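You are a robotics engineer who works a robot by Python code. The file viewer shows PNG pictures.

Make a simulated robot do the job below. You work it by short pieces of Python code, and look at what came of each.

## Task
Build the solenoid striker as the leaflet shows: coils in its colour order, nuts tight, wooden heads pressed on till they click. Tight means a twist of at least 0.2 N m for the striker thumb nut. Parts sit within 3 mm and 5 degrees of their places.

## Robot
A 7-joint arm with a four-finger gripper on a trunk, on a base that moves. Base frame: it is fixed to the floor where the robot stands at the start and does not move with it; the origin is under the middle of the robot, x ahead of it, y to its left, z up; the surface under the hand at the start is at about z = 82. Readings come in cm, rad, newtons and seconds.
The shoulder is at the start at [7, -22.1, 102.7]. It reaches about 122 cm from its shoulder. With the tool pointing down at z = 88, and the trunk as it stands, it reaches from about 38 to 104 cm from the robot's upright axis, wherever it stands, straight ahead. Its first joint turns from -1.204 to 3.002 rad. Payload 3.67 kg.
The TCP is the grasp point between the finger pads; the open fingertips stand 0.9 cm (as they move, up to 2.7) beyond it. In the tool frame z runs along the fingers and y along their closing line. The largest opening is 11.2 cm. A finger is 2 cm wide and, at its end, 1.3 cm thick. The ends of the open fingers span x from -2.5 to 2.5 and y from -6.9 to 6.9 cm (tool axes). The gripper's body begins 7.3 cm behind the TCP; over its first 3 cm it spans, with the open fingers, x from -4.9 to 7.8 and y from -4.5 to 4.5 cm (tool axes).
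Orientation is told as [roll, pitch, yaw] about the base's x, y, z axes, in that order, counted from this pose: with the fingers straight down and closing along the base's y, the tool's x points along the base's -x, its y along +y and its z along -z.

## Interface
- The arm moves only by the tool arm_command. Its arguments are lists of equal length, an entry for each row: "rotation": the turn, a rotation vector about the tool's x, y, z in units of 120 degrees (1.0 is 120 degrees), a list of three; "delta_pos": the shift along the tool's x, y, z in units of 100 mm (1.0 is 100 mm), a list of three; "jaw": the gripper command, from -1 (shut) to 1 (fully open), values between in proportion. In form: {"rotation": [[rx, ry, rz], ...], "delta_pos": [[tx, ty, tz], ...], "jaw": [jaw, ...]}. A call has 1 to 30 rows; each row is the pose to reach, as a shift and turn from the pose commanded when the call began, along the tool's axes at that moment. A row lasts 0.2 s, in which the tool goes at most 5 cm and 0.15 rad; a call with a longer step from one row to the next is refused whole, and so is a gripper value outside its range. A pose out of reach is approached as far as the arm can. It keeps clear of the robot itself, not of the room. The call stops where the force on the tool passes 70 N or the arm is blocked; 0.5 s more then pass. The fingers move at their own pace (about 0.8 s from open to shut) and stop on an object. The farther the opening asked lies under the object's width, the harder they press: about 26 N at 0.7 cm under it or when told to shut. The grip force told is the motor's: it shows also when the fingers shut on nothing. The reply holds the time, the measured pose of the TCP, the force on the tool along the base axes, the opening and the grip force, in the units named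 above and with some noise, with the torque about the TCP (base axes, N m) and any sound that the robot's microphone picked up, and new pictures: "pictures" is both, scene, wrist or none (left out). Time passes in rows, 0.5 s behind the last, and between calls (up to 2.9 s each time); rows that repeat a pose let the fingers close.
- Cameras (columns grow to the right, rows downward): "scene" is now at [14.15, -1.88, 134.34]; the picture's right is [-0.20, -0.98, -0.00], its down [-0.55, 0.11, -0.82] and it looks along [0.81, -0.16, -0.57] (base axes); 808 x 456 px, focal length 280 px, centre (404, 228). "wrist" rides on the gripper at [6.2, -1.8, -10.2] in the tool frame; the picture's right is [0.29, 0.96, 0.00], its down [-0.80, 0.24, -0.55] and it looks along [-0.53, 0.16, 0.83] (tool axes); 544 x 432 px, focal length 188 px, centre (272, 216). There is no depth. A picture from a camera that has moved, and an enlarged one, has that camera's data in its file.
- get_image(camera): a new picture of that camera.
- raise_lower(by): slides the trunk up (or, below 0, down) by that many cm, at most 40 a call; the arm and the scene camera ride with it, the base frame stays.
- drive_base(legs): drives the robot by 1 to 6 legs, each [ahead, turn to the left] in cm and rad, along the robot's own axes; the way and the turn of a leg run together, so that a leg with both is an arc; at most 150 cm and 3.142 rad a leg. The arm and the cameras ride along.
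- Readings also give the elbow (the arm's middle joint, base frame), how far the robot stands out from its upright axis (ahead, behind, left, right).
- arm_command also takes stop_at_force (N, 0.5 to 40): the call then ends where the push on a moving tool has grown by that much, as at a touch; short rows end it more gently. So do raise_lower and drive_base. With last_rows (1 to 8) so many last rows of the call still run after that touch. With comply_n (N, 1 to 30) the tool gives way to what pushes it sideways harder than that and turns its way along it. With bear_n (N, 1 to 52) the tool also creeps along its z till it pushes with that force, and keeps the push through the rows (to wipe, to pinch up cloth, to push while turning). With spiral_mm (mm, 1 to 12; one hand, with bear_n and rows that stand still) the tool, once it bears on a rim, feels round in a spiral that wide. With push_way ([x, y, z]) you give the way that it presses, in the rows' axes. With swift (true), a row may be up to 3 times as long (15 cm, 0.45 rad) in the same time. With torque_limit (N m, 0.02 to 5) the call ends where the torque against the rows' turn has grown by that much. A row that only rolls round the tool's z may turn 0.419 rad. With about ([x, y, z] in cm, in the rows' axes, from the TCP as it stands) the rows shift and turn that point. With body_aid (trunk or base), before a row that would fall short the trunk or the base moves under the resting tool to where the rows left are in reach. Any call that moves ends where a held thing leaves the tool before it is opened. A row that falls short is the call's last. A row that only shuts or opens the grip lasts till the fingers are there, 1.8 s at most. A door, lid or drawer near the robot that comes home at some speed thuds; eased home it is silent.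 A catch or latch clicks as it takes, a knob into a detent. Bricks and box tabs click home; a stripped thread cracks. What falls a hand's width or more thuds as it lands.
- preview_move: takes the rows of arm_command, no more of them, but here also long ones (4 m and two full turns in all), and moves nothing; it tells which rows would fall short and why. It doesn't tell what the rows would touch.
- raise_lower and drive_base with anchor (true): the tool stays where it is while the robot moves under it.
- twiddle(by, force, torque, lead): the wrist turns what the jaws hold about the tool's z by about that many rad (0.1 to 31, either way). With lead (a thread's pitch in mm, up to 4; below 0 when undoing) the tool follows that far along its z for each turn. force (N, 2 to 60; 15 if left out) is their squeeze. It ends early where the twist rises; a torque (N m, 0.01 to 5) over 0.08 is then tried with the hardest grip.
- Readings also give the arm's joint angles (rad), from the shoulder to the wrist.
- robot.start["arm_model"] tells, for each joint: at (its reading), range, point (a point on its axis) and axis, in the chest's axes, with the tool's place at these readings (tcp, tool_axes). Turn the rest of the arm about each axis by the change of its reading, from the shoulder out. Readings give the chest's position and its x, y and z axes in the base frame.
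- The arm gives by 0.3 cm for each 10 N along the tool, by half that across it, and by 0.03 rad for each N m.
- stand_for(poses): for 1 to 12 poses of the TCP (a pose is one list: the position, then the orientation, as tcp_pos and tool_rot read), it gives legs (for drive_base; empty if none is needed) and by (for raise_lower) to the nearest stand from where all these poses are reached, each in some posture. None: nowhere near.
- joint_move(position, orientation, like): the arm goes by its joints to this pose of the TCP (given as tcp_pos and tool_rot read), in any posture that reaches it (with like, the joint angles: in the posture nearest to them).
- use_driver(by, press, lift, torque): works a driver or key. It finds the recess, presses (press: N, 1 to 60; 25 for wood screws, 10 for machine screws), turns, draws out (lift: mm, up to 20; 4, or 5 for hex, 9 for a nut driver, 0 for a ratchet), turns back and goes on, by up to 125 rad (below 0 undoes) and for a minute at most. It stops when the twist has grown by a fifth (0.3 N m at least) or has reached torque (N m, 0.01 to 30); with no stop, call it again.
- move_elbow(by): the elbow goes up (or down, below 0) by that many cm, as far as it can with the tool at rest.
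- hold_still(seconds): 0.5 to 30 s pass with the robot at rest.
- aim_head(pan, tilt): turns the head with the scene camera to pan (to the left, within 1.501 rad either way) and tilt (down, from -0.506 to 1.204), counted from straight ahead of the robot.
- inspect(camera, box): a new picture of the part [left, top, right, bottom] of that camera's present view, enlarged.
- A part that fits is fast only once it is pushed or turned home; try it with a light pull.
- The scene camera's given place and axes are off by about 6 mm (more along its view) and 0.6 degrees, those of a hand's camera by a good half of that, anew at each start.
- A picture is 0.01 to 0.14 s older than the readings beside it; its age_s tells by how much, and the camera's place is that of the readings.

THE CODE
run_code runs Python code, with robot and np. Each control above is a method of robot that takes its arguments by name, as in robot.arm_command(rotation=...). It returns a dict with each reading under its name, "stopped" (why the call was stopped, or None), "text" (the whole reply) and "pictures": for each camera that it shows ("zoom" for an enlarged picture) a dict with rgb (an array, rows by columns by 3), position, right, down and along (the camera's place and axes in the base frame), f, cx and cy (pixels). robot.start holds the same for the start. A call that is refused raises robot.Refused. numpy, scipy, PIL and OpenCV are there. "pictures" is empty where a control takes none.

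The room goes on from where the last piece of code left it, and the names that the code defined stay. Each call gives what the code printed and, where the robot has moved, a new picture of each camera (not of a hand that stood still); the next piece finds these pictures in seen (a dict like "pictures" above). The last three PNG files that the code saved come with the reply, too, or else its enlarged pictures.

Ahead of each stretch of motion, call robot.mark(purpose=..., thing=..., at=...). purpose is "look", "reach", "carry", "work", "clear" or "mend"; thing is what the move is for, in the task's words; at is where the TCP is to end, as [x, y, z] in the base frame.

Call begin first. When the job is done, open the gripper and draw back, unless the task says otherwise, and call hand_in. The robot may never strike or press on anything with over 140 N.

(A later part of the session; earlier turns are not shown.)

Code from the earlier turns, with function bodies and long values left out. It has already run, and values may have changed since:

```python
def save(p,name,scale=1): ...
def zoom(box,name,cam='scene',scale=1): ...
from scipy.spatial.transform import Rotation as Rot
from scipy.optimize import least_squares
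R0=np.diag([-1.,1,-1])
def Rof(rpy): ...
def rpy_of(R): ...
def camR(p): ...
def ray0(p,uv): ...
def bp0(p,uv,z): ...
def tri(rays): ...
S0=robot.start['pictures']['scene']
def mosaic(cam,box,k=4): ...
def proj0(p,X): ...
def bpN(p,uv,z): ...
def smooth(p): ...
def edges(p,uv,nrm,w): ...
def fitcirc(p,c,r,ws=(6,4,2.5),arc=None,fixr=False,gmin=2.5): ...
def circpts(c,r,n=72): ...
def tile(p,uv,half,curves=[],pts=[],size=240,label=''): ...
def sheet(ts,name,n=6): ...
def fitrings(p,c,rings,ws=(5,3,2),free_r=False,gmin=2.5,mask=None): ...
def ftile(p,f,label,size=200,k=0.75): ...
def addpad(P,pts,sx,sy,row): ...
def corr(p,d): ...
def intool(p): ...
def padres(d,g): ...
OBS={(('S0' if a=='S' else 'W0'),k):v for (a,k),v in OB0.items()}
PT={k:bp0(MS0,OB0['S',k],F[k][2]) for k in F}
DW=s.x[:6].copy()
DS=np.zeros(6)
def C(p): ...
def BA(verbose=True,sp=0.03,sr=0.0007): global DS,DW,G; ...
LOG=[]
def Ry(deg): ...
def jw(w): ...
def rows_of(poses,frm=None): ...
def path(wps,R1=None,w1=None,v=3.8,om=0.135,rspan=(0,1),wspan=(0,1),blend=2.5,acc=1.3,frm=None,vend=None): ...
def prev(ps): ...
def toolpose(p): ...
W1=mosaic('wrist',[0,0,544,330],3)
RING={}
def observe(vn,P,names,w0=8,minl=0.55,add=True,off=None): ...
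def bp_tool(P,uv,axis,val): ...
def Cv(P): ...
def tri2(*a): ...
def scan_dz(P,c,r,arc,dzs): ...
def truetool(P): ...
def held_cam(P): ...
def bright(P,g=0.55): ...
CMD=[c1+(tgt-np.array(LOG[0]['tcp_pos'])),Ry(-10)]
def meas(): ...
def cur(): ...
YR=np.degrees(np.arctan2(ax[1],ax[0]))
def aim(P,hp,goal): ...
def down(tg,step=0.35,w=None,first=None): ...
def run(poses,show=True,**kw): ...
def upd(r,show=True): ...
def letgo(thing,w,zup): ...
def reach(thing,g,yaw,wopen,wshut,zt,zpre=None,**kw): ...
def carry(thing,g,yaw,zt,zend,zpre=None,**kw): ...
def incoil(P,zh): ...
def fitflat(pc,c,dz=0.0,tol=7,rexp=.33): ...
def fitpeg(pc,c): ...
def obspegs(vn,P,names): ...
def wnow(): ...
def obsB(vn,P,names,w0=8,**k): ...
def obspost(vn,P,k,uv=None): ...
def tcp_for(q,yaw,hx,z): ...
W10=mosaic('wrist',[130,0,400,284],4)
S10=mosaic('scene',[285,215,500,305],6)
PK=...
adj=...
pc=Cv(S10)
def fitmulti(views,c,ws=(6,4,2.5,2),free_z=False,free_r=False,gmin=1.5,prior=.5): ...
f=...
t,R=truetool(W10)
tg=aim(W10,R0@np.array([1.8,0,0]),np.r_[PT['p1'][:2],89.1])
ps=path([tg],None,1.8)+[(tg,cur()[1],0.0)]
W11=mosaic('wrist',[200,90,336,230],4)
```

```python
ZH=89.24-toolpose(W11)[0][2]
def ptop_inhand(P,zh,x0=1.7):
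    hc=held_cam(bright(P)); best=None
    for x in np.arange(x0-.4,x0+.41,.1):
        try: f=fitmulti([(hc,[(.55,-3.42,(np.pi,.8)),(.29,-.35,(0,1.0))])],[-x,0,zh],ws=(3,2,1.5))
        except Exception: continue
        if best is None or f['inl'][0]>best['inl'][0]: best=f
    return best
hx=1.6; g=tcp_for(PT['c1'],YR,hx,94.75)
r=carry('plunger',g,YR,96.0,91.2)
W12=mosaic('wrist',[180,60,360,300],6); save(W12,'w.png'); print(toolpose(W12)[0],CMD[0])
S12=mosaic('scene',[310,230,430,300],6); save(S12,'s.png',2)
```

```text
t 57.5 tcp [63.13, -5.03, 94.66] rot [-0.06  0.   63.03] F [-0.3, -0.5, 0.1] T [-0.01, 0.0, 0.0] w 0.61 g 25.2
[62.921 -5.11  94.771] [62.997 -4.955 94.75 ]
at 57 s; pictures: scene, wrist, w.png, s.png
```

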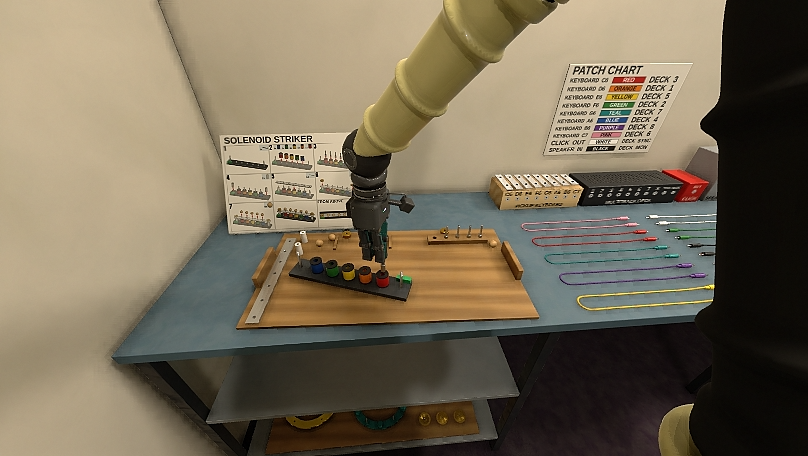

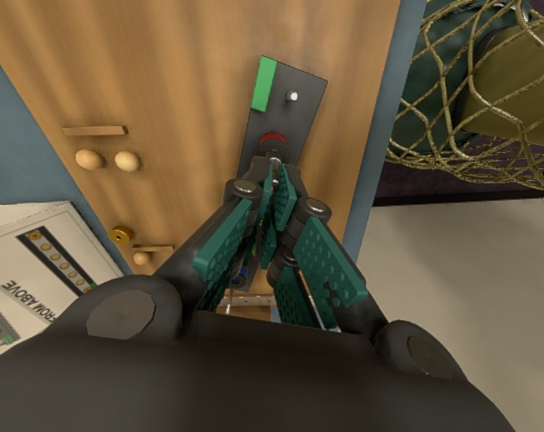

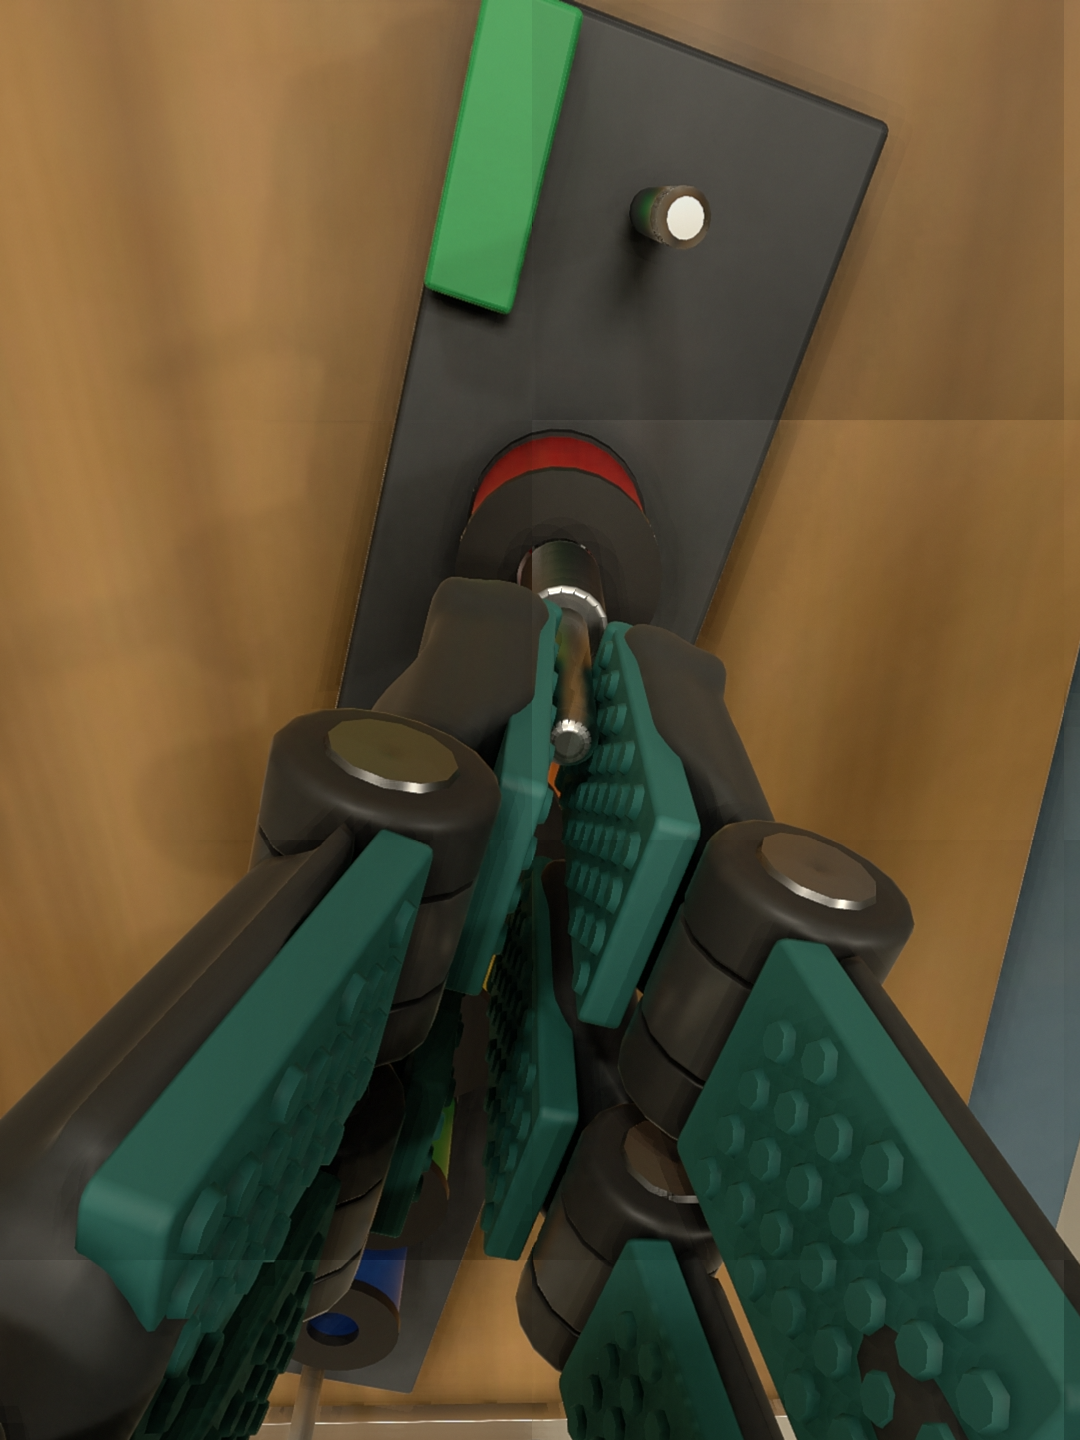

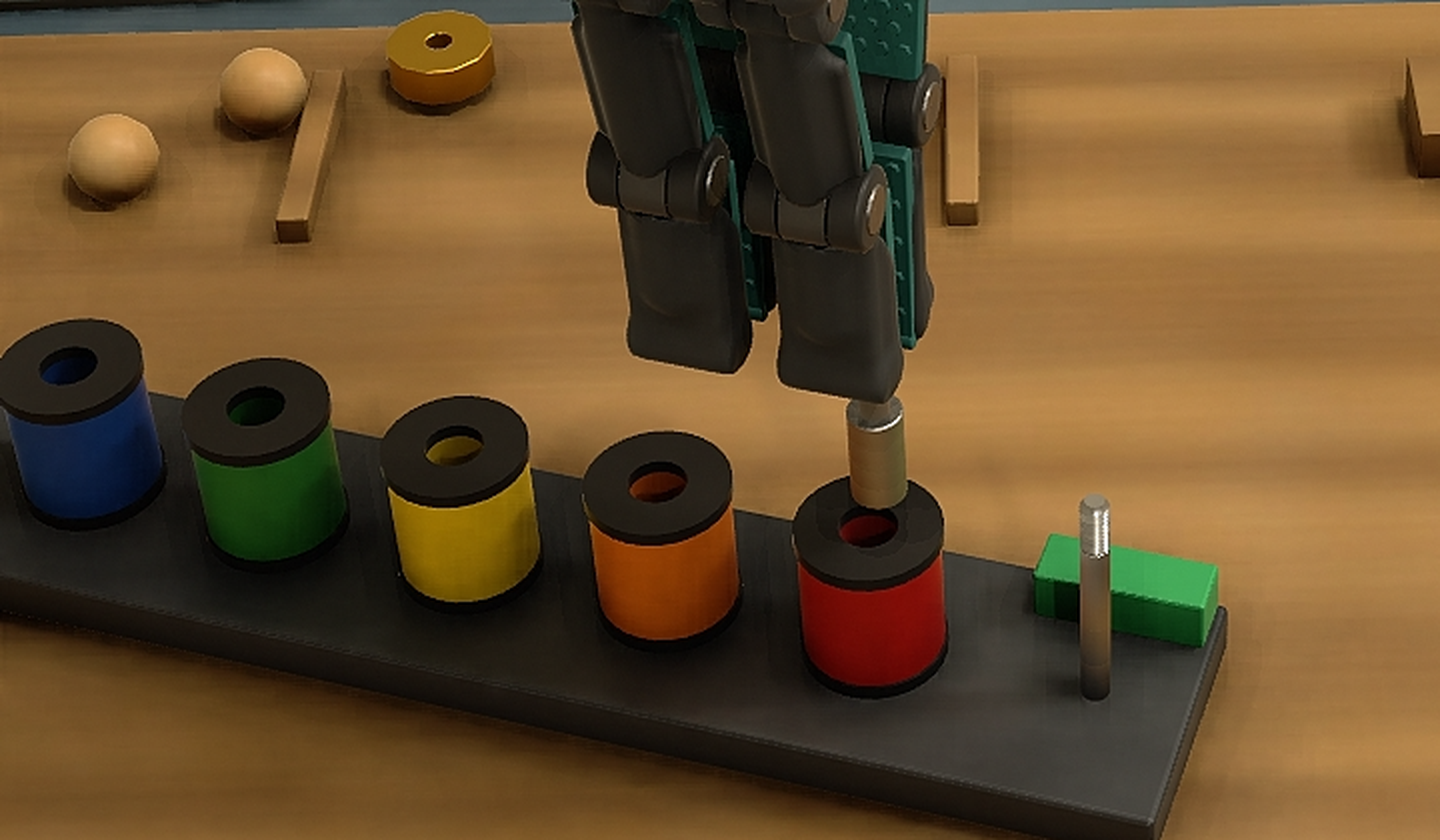

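```python
def locate(P,ob,sp=.1,sr=.002):
    """refine a view's pose on fixed landmarks; ob: name -> pixel"""
    base=DW if P['cam']=='wrist' else DS; X=np.array([PT[k] for k in ob]); uv=np.array(list(ob.values()))
    sig=np.hypot(.4,0.012*P['f']/np.linalg.norm(X-P['position'],axis=1))[:,None]
    s=least_squares(lambda d:np.r_[((proj0(corr(P,base+d),X)-uv)/sig).ravel(),d[:3]/sp,d[3:]/sr],np.zeros(6),loss='soft_l1',x_scale=[1,1,1,.02,.02,.02])
    P['dv']=s.x; print('located',P['cam'],s.x[:3],np.degrees(s.x[3:]),'res',np.abs(proj0(corr(P,base+s.x),X)-uv).max(1).round(1))
def Cv(P): return corr(P,(DW if P['cam']=='wrist' else DS)+P.get('dv',0))
def see(P,names,w0=8,minl=.55,rings=None,B=None):
    pc=Cv(B or bright(P)); H,W=P['rgb'].shape[:2]; ob={}; smooth(pc)
    for k in names:
        uv=proj0(pc,PT[k])[0]
        if not(0<uv[0]<W and 0<uv[1]<H): continue
        try:
            if k.startswith('post'):
                f=fitflat(Cv(P),PT[k],0,tol=12,rexp=.18); f['inl']*=(.15<f['r']<.22)
            else: f=fitrings(pc,PT[k],(rings or {}).get(k,RING[k]),ws=(w0,w0/2,3,2),gmin=1.5)
        except Exception as e: continue
        print('  ',k,(f['c']-PT[k])[:2],'%.2f'%f['inl'],end='')
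        if f['inl']>=minl: ob[k]=f['uv']
    print(); return ob
def plunger_over(k,W,S,zh,hx,extra=()):
    locate(S,see(S,['c1','c2','c3','c4','c5','nut1'],w0=4,minl=.7))
    ob=see(W,['postA',k]+list(extra),w0=10,rings={k:[(1.49,-3.3,(np.pi,1.0))]},minl=.5); locate(W,ob)
    t,R=truetool(W); c=t+R@np.array([hx,0,-zh]); Wc=Cv(bright(W)); Wc['ws']=2
    f=fitmulti([(Cv(bright(S)),[('side',.55,-5.2,-3.7)]),(Wc,[('side',.55,-5.2,-3.8),(.53,-3.38,(np.pi,.8))])],c,ws=(5,3,2,1.5))
    sheet(f['tiles'],'fit.png',2); h=R.T@(f['c']-t); print('plunger',f['c'],f['inl'],'in hand',h,'goal',PT[k]); return f['c'],h
pc,h=plunger_over('c1',W12,S12,ZH,1.6,extra=['c5'])
```

```text
c1 [0.012 0.03 ] 0.89   c2 [0.003 0.035] 1.00   c3 [0.012 0.036] 1.00   c4 [0.012 0.031] 1.00   c5 [0.01  0.034] 0.93   nut1 [0.004 0.034] 0.96
located scene [ 0.018  0.007 -0.003] [ 0.005  0.012 -0.007] res [0.1 0.1 0.1 0.1 0.  0. ]
   postA [-0.085 -0.028] 0.86   c1 [-0.075 -0.024] 1.00   c5 [-0.022  0.049] 0.95
located wrist [-0.071  0.014  0.077] [ 0.031  0.025 -0.041] res [0.3 0.5 0.1]
plunger [62.215 -6.633 94.762] [1.  0.6] in hand [ 1.745 -0.008 -0.047] goal [62.276 -6.384 88.397]
at 57 s; pictures: fit.png
```

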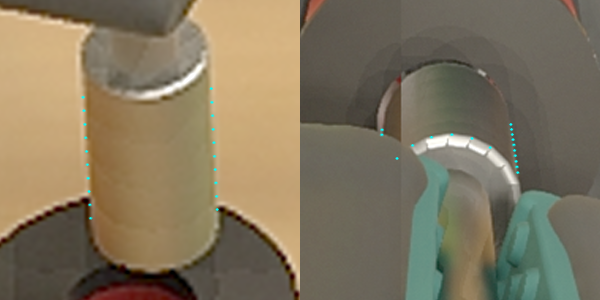

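```python
def insert_plunger(k,pc):
    d=np.r_[(PT[k]-pc)[:2],91.15-pc[2]]; assert np.linalg.norm(d[:2])<.5
    c,R=cur(); tg=c+d; rows=[(np.r_[tg[:2],c[2]-.2],R,0.0)]+[(np.r_[tg[:2],z],R,0.0) for z in np.linspace(c[2]-.2,tg[2],9)[1:]]
    r=run(rows,stop_at_force=4); t=toolpose(wnow())[0]; print(t,'plunger top',t[2]+ZH); return t[2]+ZH
insert_plunger('c1',pc)
zoom([350,240,420,295],'s.png')
```

```text
t 60.0 tcp [63.1, -4.9, 91.18] rot [-0.06  0.   63.03] F [0.5, -0.7, 1.1] T [-0.03, 0.02, -0.02] w 0.61 g 24.6
    ["stopped in row 9: the force on the tool changed by as much as was asked; the commanded pose now lies on the row's line, as far along as the tool got"]
   cmd now [63.059 -4.706 91.18 ]
[62.916 -4.886 91.136] plunger top 91.18364551286746
at 60 s; pictures: scene, wrist, s.png
```

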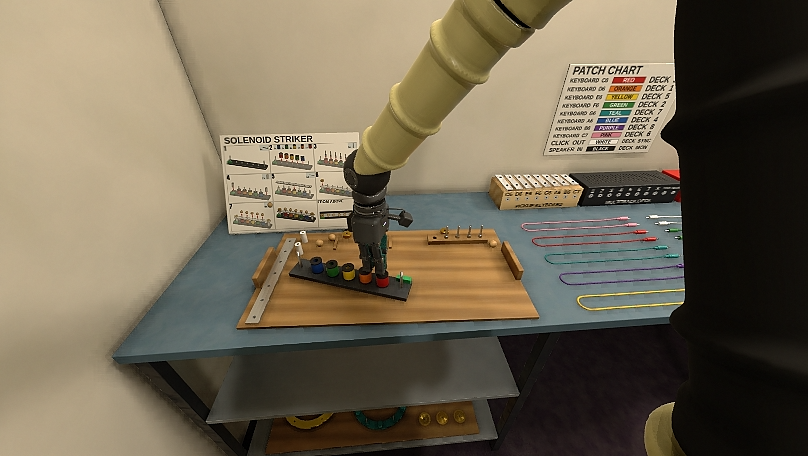

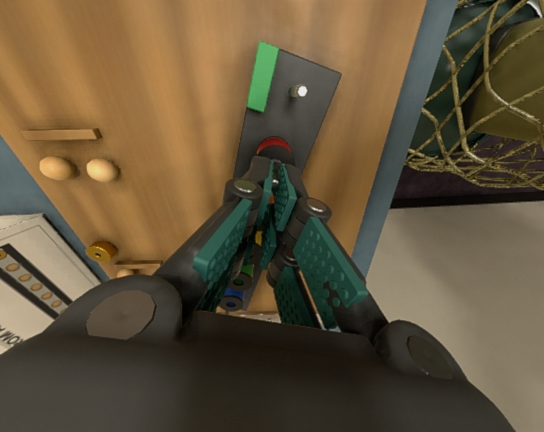

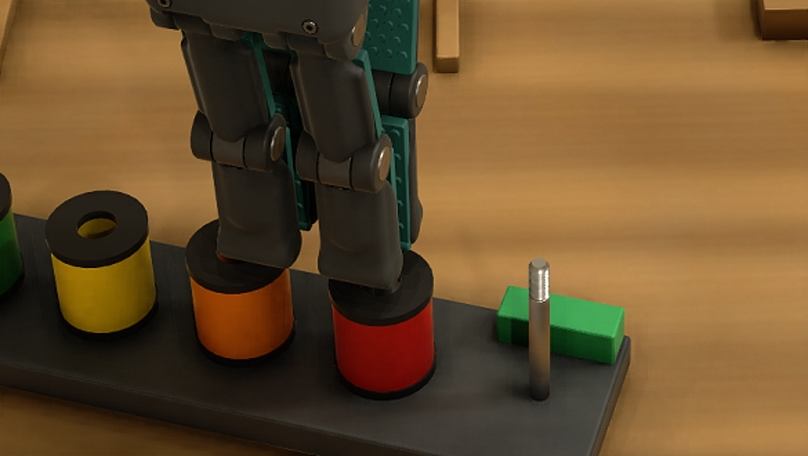

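```python
def fetch_plunger(pk,ck,hx=1.7,yaw=None):
    global ZH
    yaw=YR if yaw is None else yaw
    letgo('plunger',2.0,95)
    r=reach('plunger',tcp_for(PT[pk],YR,hx,89.15),YR,2.0,0.0,96.0,zpre=95.5)
    assert .45<r['width']<.75
    t,R=toolpose(wnow()); ZH=89.24-t[2]; h=R.T@(PT[pk]-t); print('in hand',h)
    r=carry('plunger',tcp_for(PT[ck],yaw,h[0]+.08,94.7-ZH),yaw,97.6,91.2,zpre=98.3)
    W=mosaic('wrist',[225,60,355,200],6); uv=proj0(C(S0|{'cam':'scene'}),PT[ck])[0]
    S=mosaic('scene',[300,230,430,300],6); save(W,'w.png'); save(S,'s.png',1.5)
    return W,S,h
W,S,h=fetch_plunger('p2','c2')
```

```text
t 63.8 tcp [78.01, -25.65, 89.05] rot [-0.06  0.17 63.08] F [0.0, -0.5, -0.3] T [-0.03, 0.02, 0.02] w 0.62 g 25.1
in hand [ 1.585  0.027 -0.102]
t 66.8 tcp [65.14, -0.84, 94.68] rot [-0.06  0.17 63.08] F [0.0, 0.1, -0.4] T [-0.03, -0.02, -0.02] w 0.62 g 24.6
at 67 s; pictures: scene, wrist, w.png, s.png
```

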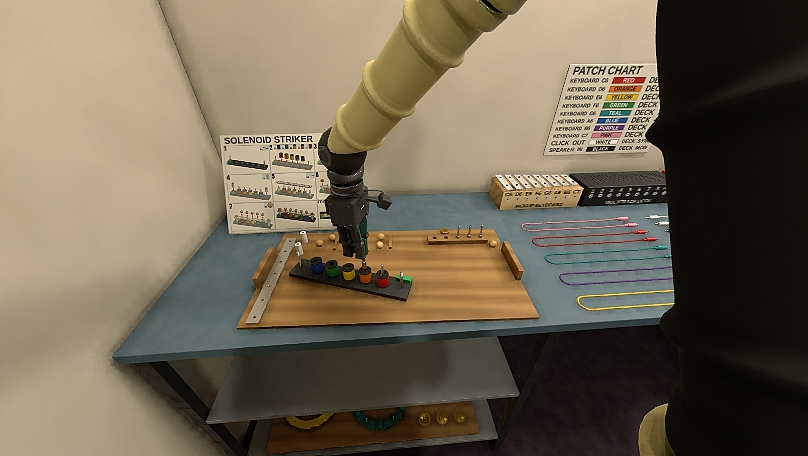

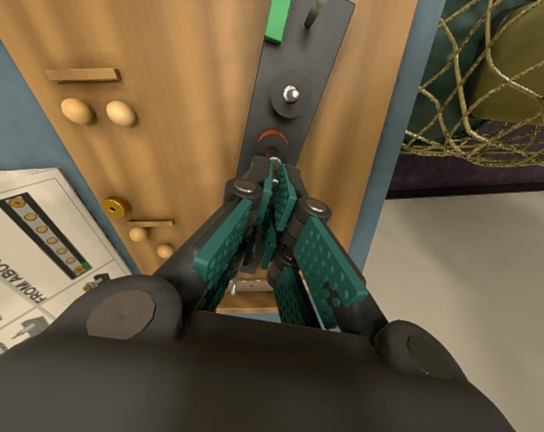

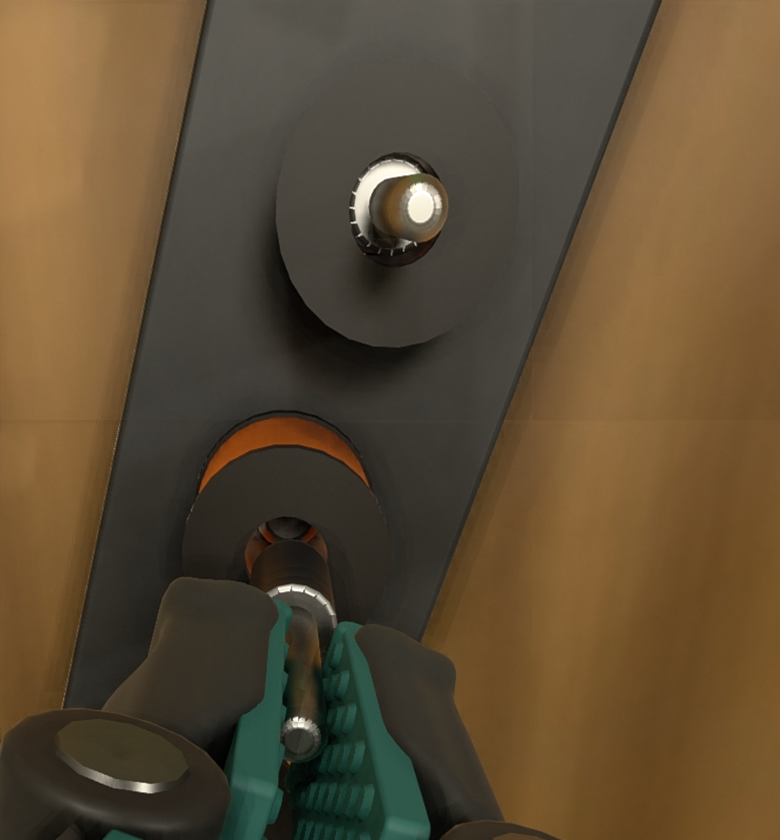

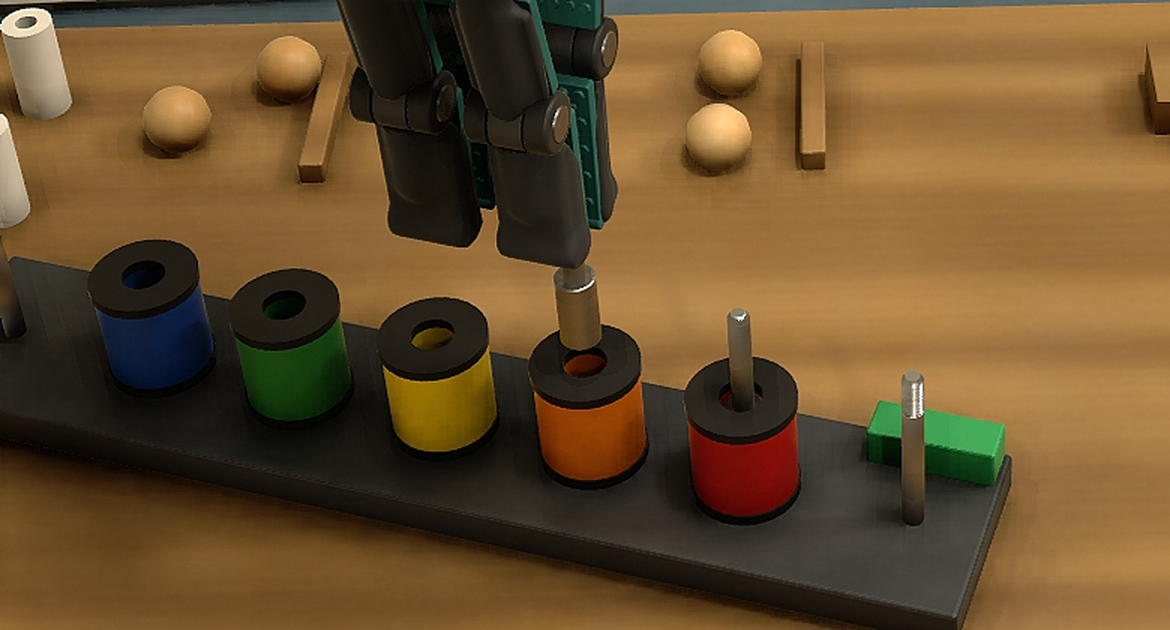

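```python
def plunger_over(k,W,S,zh,hx,extra=()):
    locate(S,see(S,[c for c in ['c1','c2','c3','c4','c5'] if c>=k]+['nut1','sp2','postA'][:2],w0=4,minl=.7))
    kp='c%d'%(int(k[1])-1)
    ob=see(W,[k,kp],w0=10,rings={k:[(1.49,-3.3,(np.pi,1.0))],kp:[(1.49,0,(0,1.9))]},minl=.5); locate(W,ob)
    t,R=truetool(W); c=t+R@np.array([hx,0,-zh]); Wc=Cv(bright(W)); Wc['ws']=2
    f=fitmulti([(Cv(bright(S)),[('side',.55,-5.2,-3.7)]),(Wc,[('side',.55,-5.2,-3.8),(.53,-3.38,(np.pi,.8))])],c,ws=(5,3,2,1.5))
    sheet(f['tiles'],'fit.png',2); h=R.T@(f['c']-t); print('plunger',f['c'],f['inl'],'in hand',h,'goal',PT[k])
    assert f['inl'][0]>.8 and abs(h[1])<.08
    return f['c'],h
pc,h=plunger_over('c2',W,S,ZH,h[0])
insert_plunger('c2',pc)
```

```text
c2 [ 0.001 -0.003] 0.91   c3 [ 0.005 -0.008] 0.95   c4 [ 0.012 -0.013] 1.00   c5 [ 0.008 -0.013] 1.00   nut1 [-0.021 -0.008] 0.59   sp2 [ 0.004 -0.005] 0.90
located scene [-0.008  0.    -0.013] [-0.002  0.001 -0.003] res [0.1 0.  0.1 0.1 0.1]
   c2 [-0.046  0.024] 0.94   c1 [-0.031  0.061] 0.40
located wrist [-0.044 -0.013 -0.004] [ 0.005 -0.015 -0.005] res [0.]
plunger [64.294 -2.423 94.72 ] [0.98 0.5 ] in hand [ 1.772 -0.023 -0.112] goal [64.332 -2.441 88.397]
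t 68.2 tcp [65.1, -1.12, 93.77] rot [-0.06  0.17 63.08] F [0.3, 0.5, 1.0] T [-0.01, 0.02, 0.0] w 0.62 g 24.8
    ["stopped in row 4: the force on the tool changed by as much as was asked; the commanded pose now lies on the row's line, as far along as the tool got"]
   cmd now [65.119 -0.973 93.77 ]
[65.065 -1.105 93.975] plunger top 94.0877727643178
at 68 s; pictures: scene, wrist, fit.png
```

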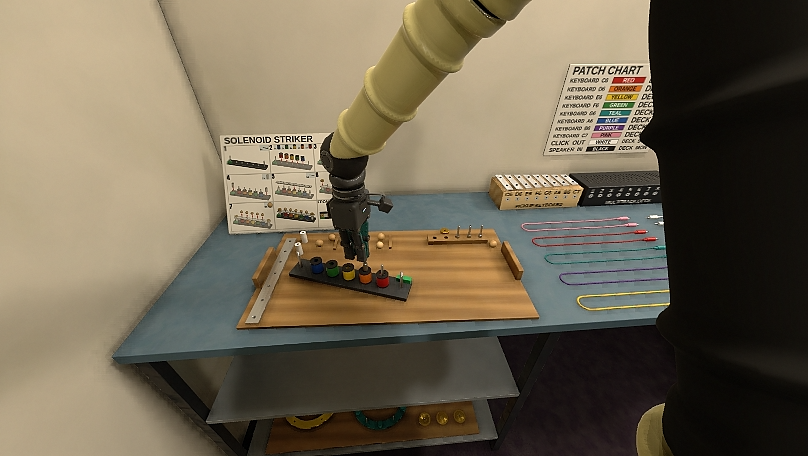

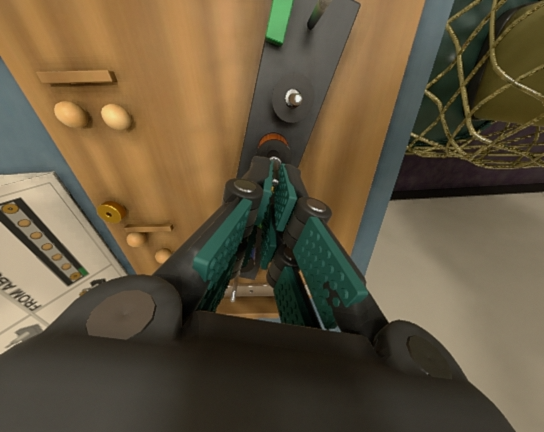

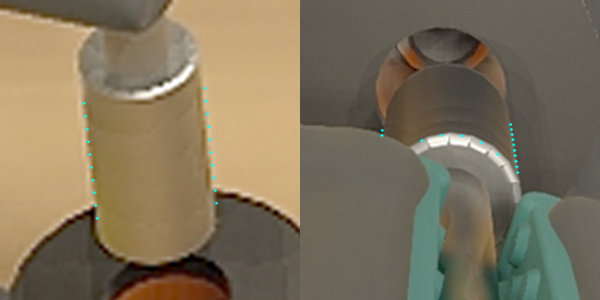

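```python
print('before',toolpose(W)[0],truetool(W)[0])
W2_=mosaic('wrist',[225,60,355,200],6); S2_=mosaic('scene',[300,230,430,300],6); print('now',toolpose(W2_)[0])
pc,h=plunger_over('c2',W2_,S2_,ZH,h[0])
uv=proj0(Cv(S2_),PT['c2'])[0]; uw=proj0(Cv(W2_),PT['c2'])[0]
sheet([tile(bright(S2_),uv,60,[proj0(Cv(S2_),circpts(PT['c2'],.59,30))],size=600),tile(bright(W2_),uw,120,[proj0(Cv(W2_),circpts(PT['c2'],.59,30))],size=600)],'s.png',2)
```

```text
before [65.028 -0.81  94.609] [65.073 -0.831 94.604]
now [65.065 -1.105 93.975]
   c2 [ 0.008 -0.008] 0.95   c3 [0.021 0.012] 1.00   c4 [0.021 0.006] 1.00   c5 [0.016 0.011] 1.00   nut1 [ 0.07  -0.237] 0.61   sp2 [0.012 0.017] 0.88
located scene [-0.011  0.013  0.014] [-0.002  0.013  0.013] res [0.3 0.2 0.1 0.  0.1]
   c2 [-0.025  0.   ] 1.00   c1 [-0.063  0.042] 0.50
located wrist [-0.05   0.015 -0.071] [-0.007  0.031 -0.11 ] res [1.8 1.4]
plunger [64.323 -2.651 94.157] [1.  0.5] in hand [ 1.704  0.014 -0.112] goal [64.332 -2.441 88.397]
at 68 s; pictures: fit.png, s.png
```

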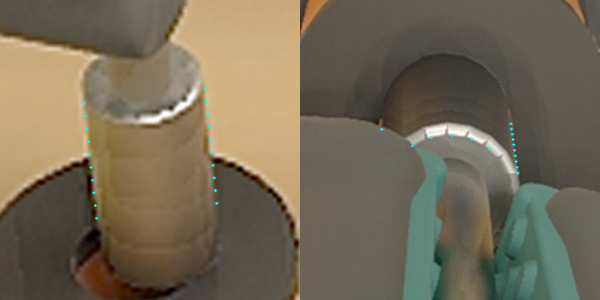

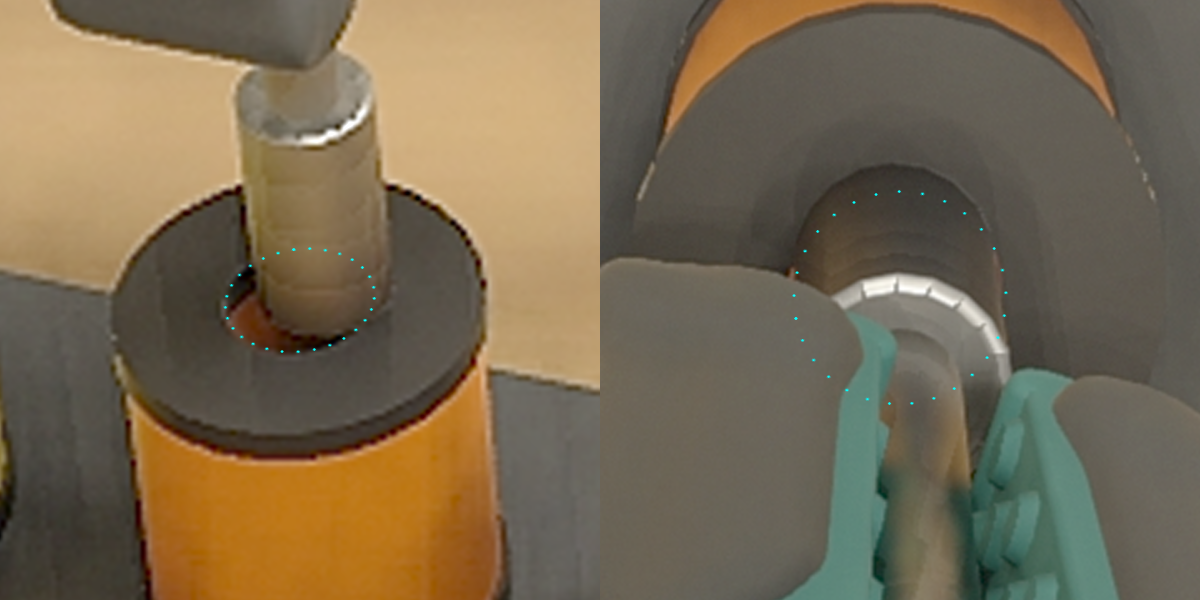

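```python
AM=robot.start['arm_model']
def FK(q):
    R=np.eye(3); t=np.zeros(3); axs=[]; pts=[]
    for i in range(7):
        a=R@np.array(AM['axis'][i]); p=R@np.array(AM['point'][i])+t; axs.append(a); pts.append(p)
        Ri=Rot.from_rotvec(a*(q[i]-AM['at'][i])).as_matrix(); R=Ri@R; t=Ri@(t-p)+p
    tcp=R@np.array(AM['tcp'])+t; J=np.array([np.cross(a,tcp-p) for a,p in zip(axs,pts)]).T
    return tcp,J
for i,l in enumerate(LOG):
    q=np.array(l['joint angles']); dq=q-np.array(LOG[i-1]['joint angles']) if i else q*0
    tcp,J=FK(q); w=np.array(l['chest position'])+np.array(l['chest axes']).T@tcp
    print(i,l['clock'],l['tcp_pos'],'fk-tcp',(w-l['tcp_pos']).round(2),'dq',dq.round(3),l['chest position'],l['robot x, y, heading'])
print(J.round(1)); print(LOG[-1]['joint angles'],LOG[-1]['elbow'])
```

```text
0 2.1 [75.64, -14.54, 92.69] fk-tcp [-0.08 -0.13 -0.23] dq [ 0. -0.  0.  0. -0. -0.  0.] [-0.05, -0.03, 102.63] [0.13, -0.18, -0.003]
1 4.2 [75.85, -14.84, 87.04] fk-tcp [0.04 0.07 0.02] dq [-0.071 -0.007 -0.008  0.012 -0.001  0.084 -0.002] [-0.03, -0.03, 102.63] [0.13, -0.18, -0.003]
2 7.6 [70.11, 9.08, 89.89] fk-tcp [ 0.06  0.23 -0.  ] dq [-0.023 -0.047  0.447 -0.042 -0.311 -0.096 -0.684] [-0.02, -0.01, 102.63] [0.13, -0.18, -0.003]
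3 8.9 [70.19, 9.21, 88.41] fk-tcp [-0.05  0.21 -0.05] dq [-0.016 -0.009 -0.007  0.005 -0.004  0.024  0.005] [-0.01, -0.0, 102.62] [0.13, -0.18, -0.003]
4 9.9 [70.19, 9.21, 88.4] fk-tcp [ 0.03  0.1  -0.01] dq [ 0.     0.    -0.002 -0.001  0.     0.    -0.002] [-0.04, -0.01, 102.62] [0.13, -0.18, -0.003]
5 10.4 [70.21, 9.19, 88.38] fk-tcp [-0.01  0.12 -0.11] dq [-0.002  0.     0.     0.     0.     0.     0.   ] [-0.03, -0.01, 102.62] [0.13, -0.18, -0.003]
6 15.4 [55.16, -32.6, 87.22] fk-tcp [-0.04 -0.03 -0.  ] dq [ 0.348  0.55  -0.54   0.535 -0.371  0.15  -0.277] [-0.04, -0.04, 102.61] [0.13, -0.18, -0.003]
7 19.3 [68.28, 5.26, 90.06] fk-tcp [-0.03  0.01  0.17] dq [-0.288 -0.49   0.522 -0.448  0.361 -0.141  0.256] [-0.06, -0.05, 102.74] [0.13, -0.18, -0.003]
8 20.8 [68.3, 5.36, 89.03] fk-tcp [-0.13  0.08  0.16] dq [-0.012 -0.007 -0.003  0.003 -0.002  0.016  0.002] [-0.06, -0.05, 102.75] [0.13, -0.18, -0.003]
9 22.5 [68.13, 5.64, 88.63] fk-tcp [ 0.1  -0.18  0.13] dq [-0.004 -0.006 -0.004  0.    -0.001  0.007  0.003] [-0.07, -0.05, 102.74] [0.13, -0.18, -0.003]
10 23.3 [68.1, 5.62, 88.61] fk-tcp [ 0.02 -0.2   0.09] dq [0.    0.    0.    0.002 0.    0.    0.   ] [-0.07, -0.06, 102.75] [0.13, -0.18, -0.003]
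11 26.5 [80.09, -16.89, 86.94] fk-tcp [-0.01  0.02  0.04] dq [-0.113  0.267 -0.185 -0.166 -0.131 -0.091 -0.281] [0.02, -0.05, 102.6] [0.13, -0.18, -0.003]
12 29.2 [66.52, 1.72, 90.24] fk-tcp [-0.13  0.01 -0.08] dq [ 0.171 -0.213  0.161  0.245  0.122  0.103  0.257] [0.04, -0.02, 102.57] [0.13, -0.18, -0.003]
13 31.2 [66.15, 1.46, 88.38] fk-tcp [ 0.07  0.06 -0.04] dq [-0.018 -0.01  -0.012  0.012 -0.007  0.033  0.005] [0.03, 0.0, 102.56] [0.13, -0.18, -0.003]
14 31.8 [66.11, 1.58, 88.39] fk-tcp [-0.   -0.03 -0.02] dq [0.002 0.    0.001 0.003 0.    0.002 0.002] [0.04, -0.01, 102.57] [0.13, -0.18, -0.003]
15 36.2 [69.06, -35.45, 87.26] fk-tcp [ 0.03 -0.01  0.  ] dq [ 0.07   0.401 -0.445  0.009 -0.145 -0.016 -0.152] [0.03, -0.09, 102.56] [0.13, -0.18, -0.003]
16 39.6 [64.18, -2.41, 90.35] fk-tcp [-0.12  0.03  0.02] dq [-0.009 -0.342  0.419  0.066  0.122  0.014  0.138] [-0.04, -0.02, 102.73] [0.13, -0.18, -0.003]
17 41.7 [64.18, -2.45, 88.72] fk-tcp [ 0.06  0.02 -0.07] dq [-0.024 -0.01  -0.01   0.002 -0.007  0.03   0.002] [-0.06, -0.02, 102.73] [0.13, -0.18, -0.003]
18 42.3 [64.2, -2.48, 88.7] fk-tcp [0.15 0.07 0.02] dq [ 0.     0.     0.    -0.002  0.     0.     0.   ] [-0.06, -0.02, 102.74] [0.13, -0.18, -0.003]
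19 45.4 [78.94, 0.88, 87.21] fk-tcp [-0.08  0.09  0.03] dq [-0.22  -0.054  0.003 -0.403  0.025 -0.171 -0.098] [-0.04, -0.02, 102.74] [0.13, -0.18, -0.003]
20 47.8 [62.25, -6.34, 89.95] fk-tcp [-0.06 -0.05 -0.01] dq [ 0.275  0.111 -0.04   0.475 -0.037  0.174  0.068] [-0.09, -0.09, 102.74] [0.12, -0.18, -0.003]
21 49.4 [62.35, -6.43, 88.52] fk-tcp [-0.19 -0.01 -0.02] dq [-0.019 -0.007 -0.009  0.007 -0.007  0.032  0.002] [-0.13, -0.07, 102.75] [0.13, -0.18, -0.003]
22 50.4 [62.37, -6.45, 88.5] fk-tcp [-0.15 -0.04  0.02] dq [ 0.    -0.001  0.    -0.002  0.    -0.004  0.   ] [-0.11, -0.09, 102.74] [0.13, -0.18, -0.003]
23 53.2 [78.44, -22.32, 92.14] fk-tcp [-0.14 -0.05 -0.02] dq [-0.129  0.19  -0.117 -0.375 -0.061 -0.25  -0.286] [-0.1, -0.1, 102.74] [0.13, -0.18, -0.003]
24 54.8 [78.49, -22.38, 89.03] fk-tcp [-0.1  -0.01  0.1 ] dq [-0.038  0.005  0.002  0.01  -0.028  0.042  0.019] [-0.1, -0.11, 102.77] [0.13, -0.18, -0.003]
25 57.5 [63.13, -5.03, 94.66] fk-tcp [-0.25 -0.03 -0.04] dq [ 0.234 -0.185  0.154  0.313  0.14   0.088  0.244] [-0.1, -0.09, 102.77] [0.13, -0.18, -0.003]
26 60.0 [63.1, -4.9, 91.18] fk-tcp [-0.09  0.01 -0.1 ] dq [-0.044 -0.026 -0.016  0.014 -0.014  0.068  0.012] [-0.11, -0.1, 102.77] [0.13, -0.18, -0.003]
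27 60.6 [63.11, -4.92, 91.15] fk-tcp [-0.1   0.04 -0.07] dq [0. 0. 0. 0. 0. 0. 0.] [-0.11, -0.09, 102.77] [0.13, -0.18, -0.003]
28 63.8 [78.01, -25.65, 89.05] fk-tcp [-0.3  -0.17 -0.08] dq [-0.175  0.248 -0.174 -0.314 -0.135 -0.157 -0.295] [-0.11, -0.11, 102.78] [0.13, -0.18, -0.003]
29 66.8 [65.14, -0.84, 94.68] fk-tcp [-0.15  0.02  0.1 ] dq [ 0.177 -0.281  0.228  0.218  0.183  0.062  0.297] [-0.03, -0.01, 102.97] [0.13, -0.18, -0.003]
30 68.2 [65.1, -1.12, 93.77] fk-tcp [-0.03  0.04  0.18] dq [-0.009 -0.002 -0.007  0.005 -0.005  0.016  0.   ] [-0.04, -0.02, 102.96] [0.13, -0.18, -0.003]
[[  9.   10.3 -17.9 -52.6 -10.   17.4   0. ]
 [  0.  -20.5  55.1 -12.4  12.6  13.7  -0. ]
 [ 58.1  18.4  13.  -34.9  -0.   -0.    0. ]]
[2.632, 0.047, 0.478, 1.925, -0.372, -0.81, -0.433] [35.14, -22.8, 146.67]
at 68 s; pictures: none, as the robot has not moved
```

```python
def insert_plunger(k,pc,dz0=-.2):
    d=np.r_[(PT[k]-pc)[:2],91.1-pc[2]]; assert np.linalg.norm(d[:2])<.5
    c,R=cur(); tg=c+d; rows=[(np.r_[tg[:2],c[2]+dz0],R,0.0)]+[(np.r_[tg[:2],z],R,0.0) for z in np.linspace(c[2]+dz0,tg[2],9)[1:]]
    r=run(rows,stop_at_force=4); t=toolpose(wnow())[0]; print(t,'plunger top',t[2]+ZH); return t[2]+ZH
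robot.mark(purpose='mend',thing='plunger',at=[65.1,-0.8,91.2])
insert_plunger('c2',pc,dz0=0.08)
```

```text
t 70.6 tcp [65.11, -0.95, 91.06] rot [-0.06  0.17 63.08] F [-0.6, 0.5, 1.6] T [0.01, -0.01, 0.03] w 0.62 g 25.2
    ["stopped in row 9: the force on the tool changed by as much as was asked; the commanded pose now lies on the row's line, as far along as the tool got"]
   cmd now [65.128 -0.764 91.06 ]
[65.171 -1.036 91.361] plunger top 91.47354364884839
at 71 s; pictures: scene, wrist
```

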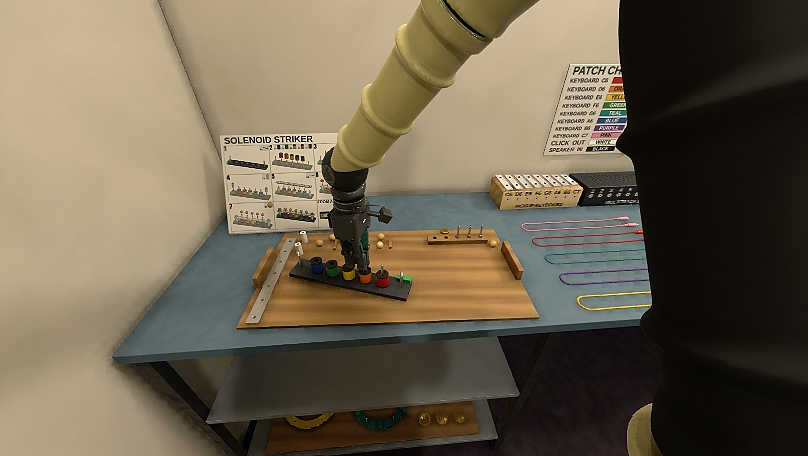

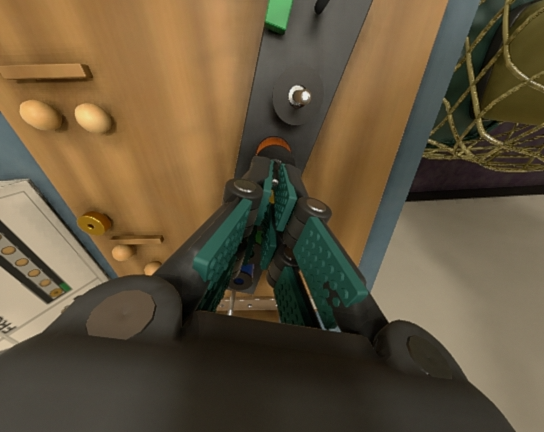

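```python
def fetch_plunger(pk,ck,hx=1.7,yaw=None):
    global ZH
    yaw=YR if yaw is None else yaw
    letgo('plunger',2.0,95)
    r=reach('plunger',tcp_for(PT[pk],YR,hx,89.15),YR,2.0,0.0,96.0,zpre=95.5)
    assert .45<r['width']<.75
    t,R=toolpose(wnow()); ZH=89.24-t[2]; h=R.T@(PT[pk]-t); print('in hand',h)
    r=carry('plunger',tcp_for(PT[ck],yaw,h[0]+.12,94.5-ZH),yaw,97.8,91.2,zpre=98.6)
    W=mosaic('wrist',[225,60,355,200],6); S=mosaic('scene',[290,230,420,300],6); save(W,'w.png'); save(S,'s.png',1.5); print(toolpose(W)[0]-CMD[0])
    return W,S,h
W,S,h=fetch_plunger('p3','c3')
pc,h=plunger_over('c3',W,S,ZH,h[0])
```

```text
t 74.9 tcp [77.59, -29.08, 89.12] rot [ 0.06  0.29 63.08] F [0.5, 0.5, 0.7] T [0.02, -0.03, -0.01] w 0.59 g 24.4
in hand [ 1.736  0.18  -0.089]
t 78.2 tcp [66.92, 3.16, 94.49] rot [ 0.    0.11 63.14] F [-0.7, -0.7, -0.7] T [0.02, 0.01, -0.02] w 0.59 g 24.9
[-0.115 -0.134  0.189]
   c3 [0.005 0.014] 0.86   c4 [0.009 0.004] 1.00   c5 [0.01  0.006] 1.00   nut1 [ 0.181 -0.031] 0.80   sp2 [0.007 0.013] 1.00
located scene [ 0.025 -0.025  0.051] [-0.037 -0.022  0.022] res [0.3 0.  0.  1.7 0.3]
   c3 [-0.107  0.001] 0.75   c2 [-0.025 -0.061] 0.57
located wrist [-0.022 -0.015  0.128] [ 0.002 -0.062  0.091] res [5.2 1.4]
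plunger [66.164  1.476 94.575] [1.   0.31] in hand [ 1.775 -0.026 -0.103] goal [66.18   1.496 88.397]
at 78 s; pictures: scene, wrist, w.png, s.png, fit.png
```

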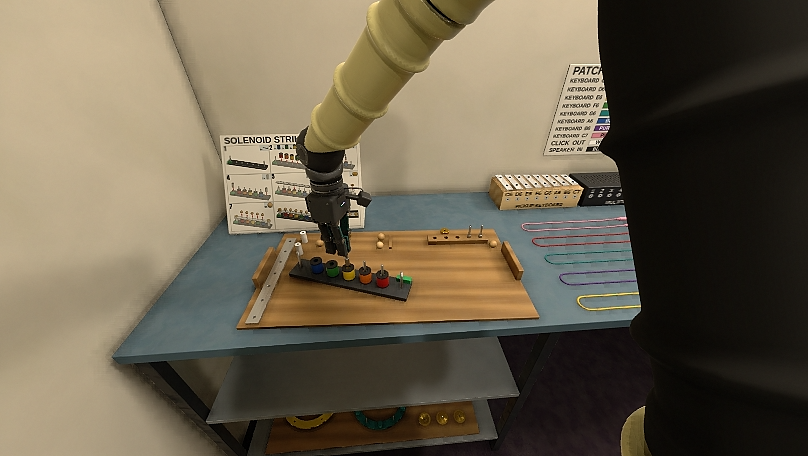

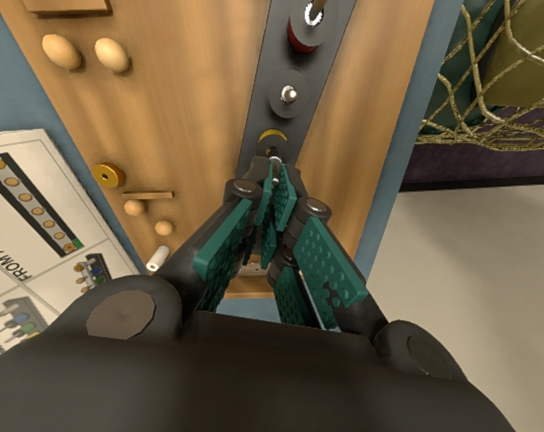

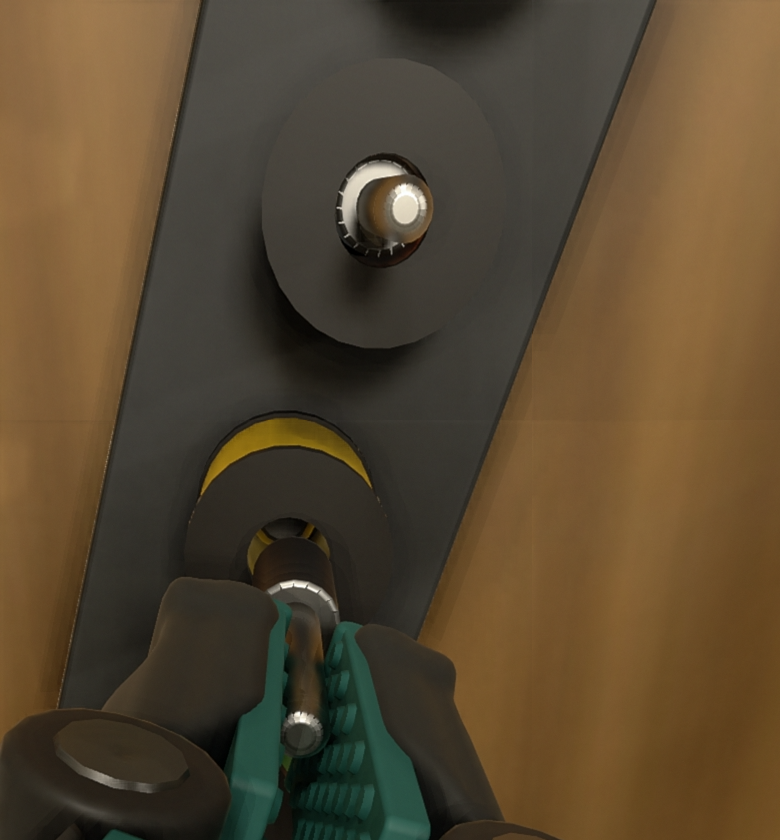

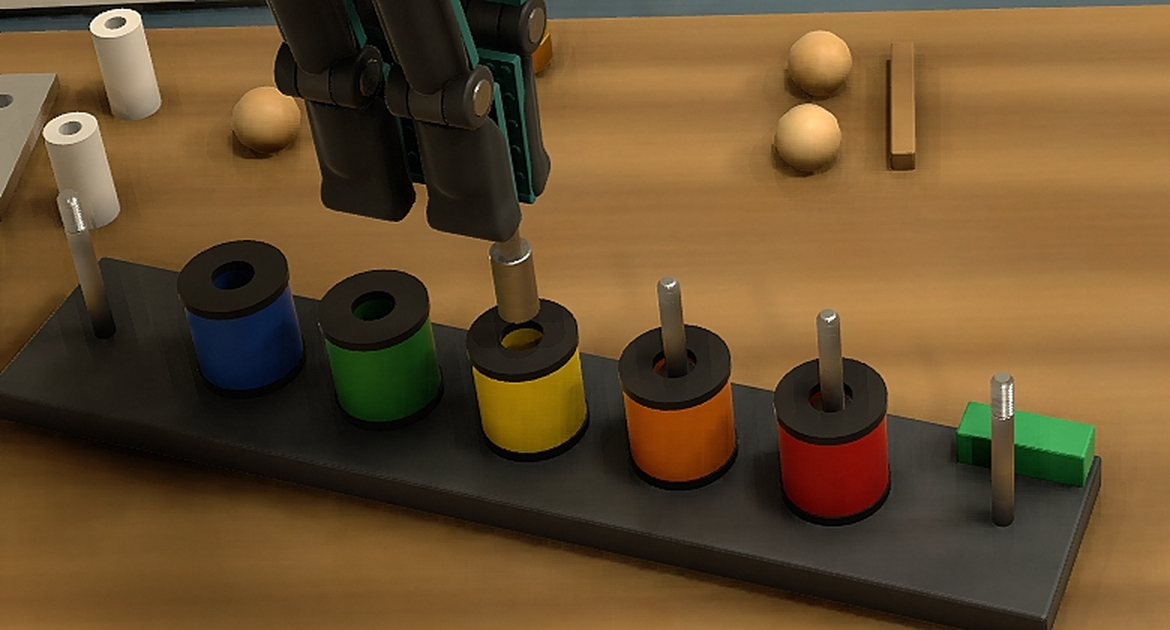

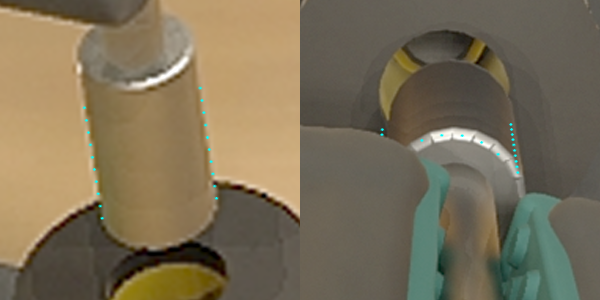

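```python
def plunger_over(k,W,S,zh,hx):
    S.pop('dv',None); W.pop('dv',None)
    locate(S,see(S,[c for c in ['c1','c2','c3','c4','c5'] if c>=k]+['sp2'],w0=4,minl=.8))
    ob=see(W,[k],w0=10,rings={k:[(1.49,-3.3,(np.pi,1.0)),(.587,0,(np.pi,1.2))]},minl=.5); locate(W,ob); assert ob
    t,R=truetool(W); c=t+R@np.array([hx+.1,0,-zh]); Wc=Cv(bright(W)); Wc['ws']=1.5
    f=fitmulti([(Cv(bright(S)),[('side',.55,-5.2,-3.7)]),(Wc,[(.55,-3.48,(np.pi+.1,1.0))])],c,ws=(4,3,2,1.5),free_z=True,prior=.15)
    sheet(f['tiles'],'fit.png',2); h=R.T@(f['c']-t); print('plunger',f['c'],f['inl'],'in hand',h,'goal',PT[k])
    assert f['inl'].min()>.7 and abs(h[1])<.1
    return f['c'],h
pc,h=plunger_over('c3',W,S,ZH,1.7)
insert_plunger('c3',pc,dz0=-.1)
```

```text
c3 [0.005 0.014] 0.86   c4 [0.009 0.004] 1.00   c5 [0.01  0.006] 1.00   sp2 [0.007 0.013] 1.00
located scene [ 0.001  0.001 -0.008] [-0.001  0.007 -0.001] res [0.1 0.1 0.1 0. ]
   c3 [-0.044 -0.081] 0.97
located wrist [-0.026  0.073  0.02 ] [-0.025 -0.009 -0.003] res [0.1]
plunger [66.121  1.468 94.85 ] [1.   0.81] in hand [ 1.818  0.001 -0.238] goal [66.18   1.496 88.397]
t 80.7 tcp [67.16, 3.08, 91.08] rot [ 0.    0.11 63.14] F [0.1, 0.2, 1.1] T [0.0, -0.01, 0.0] w 0.59 g 25.6
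    ["stopped in row 9: the force on the tool changed by as much as was asked; the commanded pose now lies on the row's line, as far along as the tool got"]
   cmd now [67.075  3.181 91.08 ]
[67.052  3.063 91.223] plunger top 91.32647672798147
at 81 s; pictures: scene, wrist, fit.png
```

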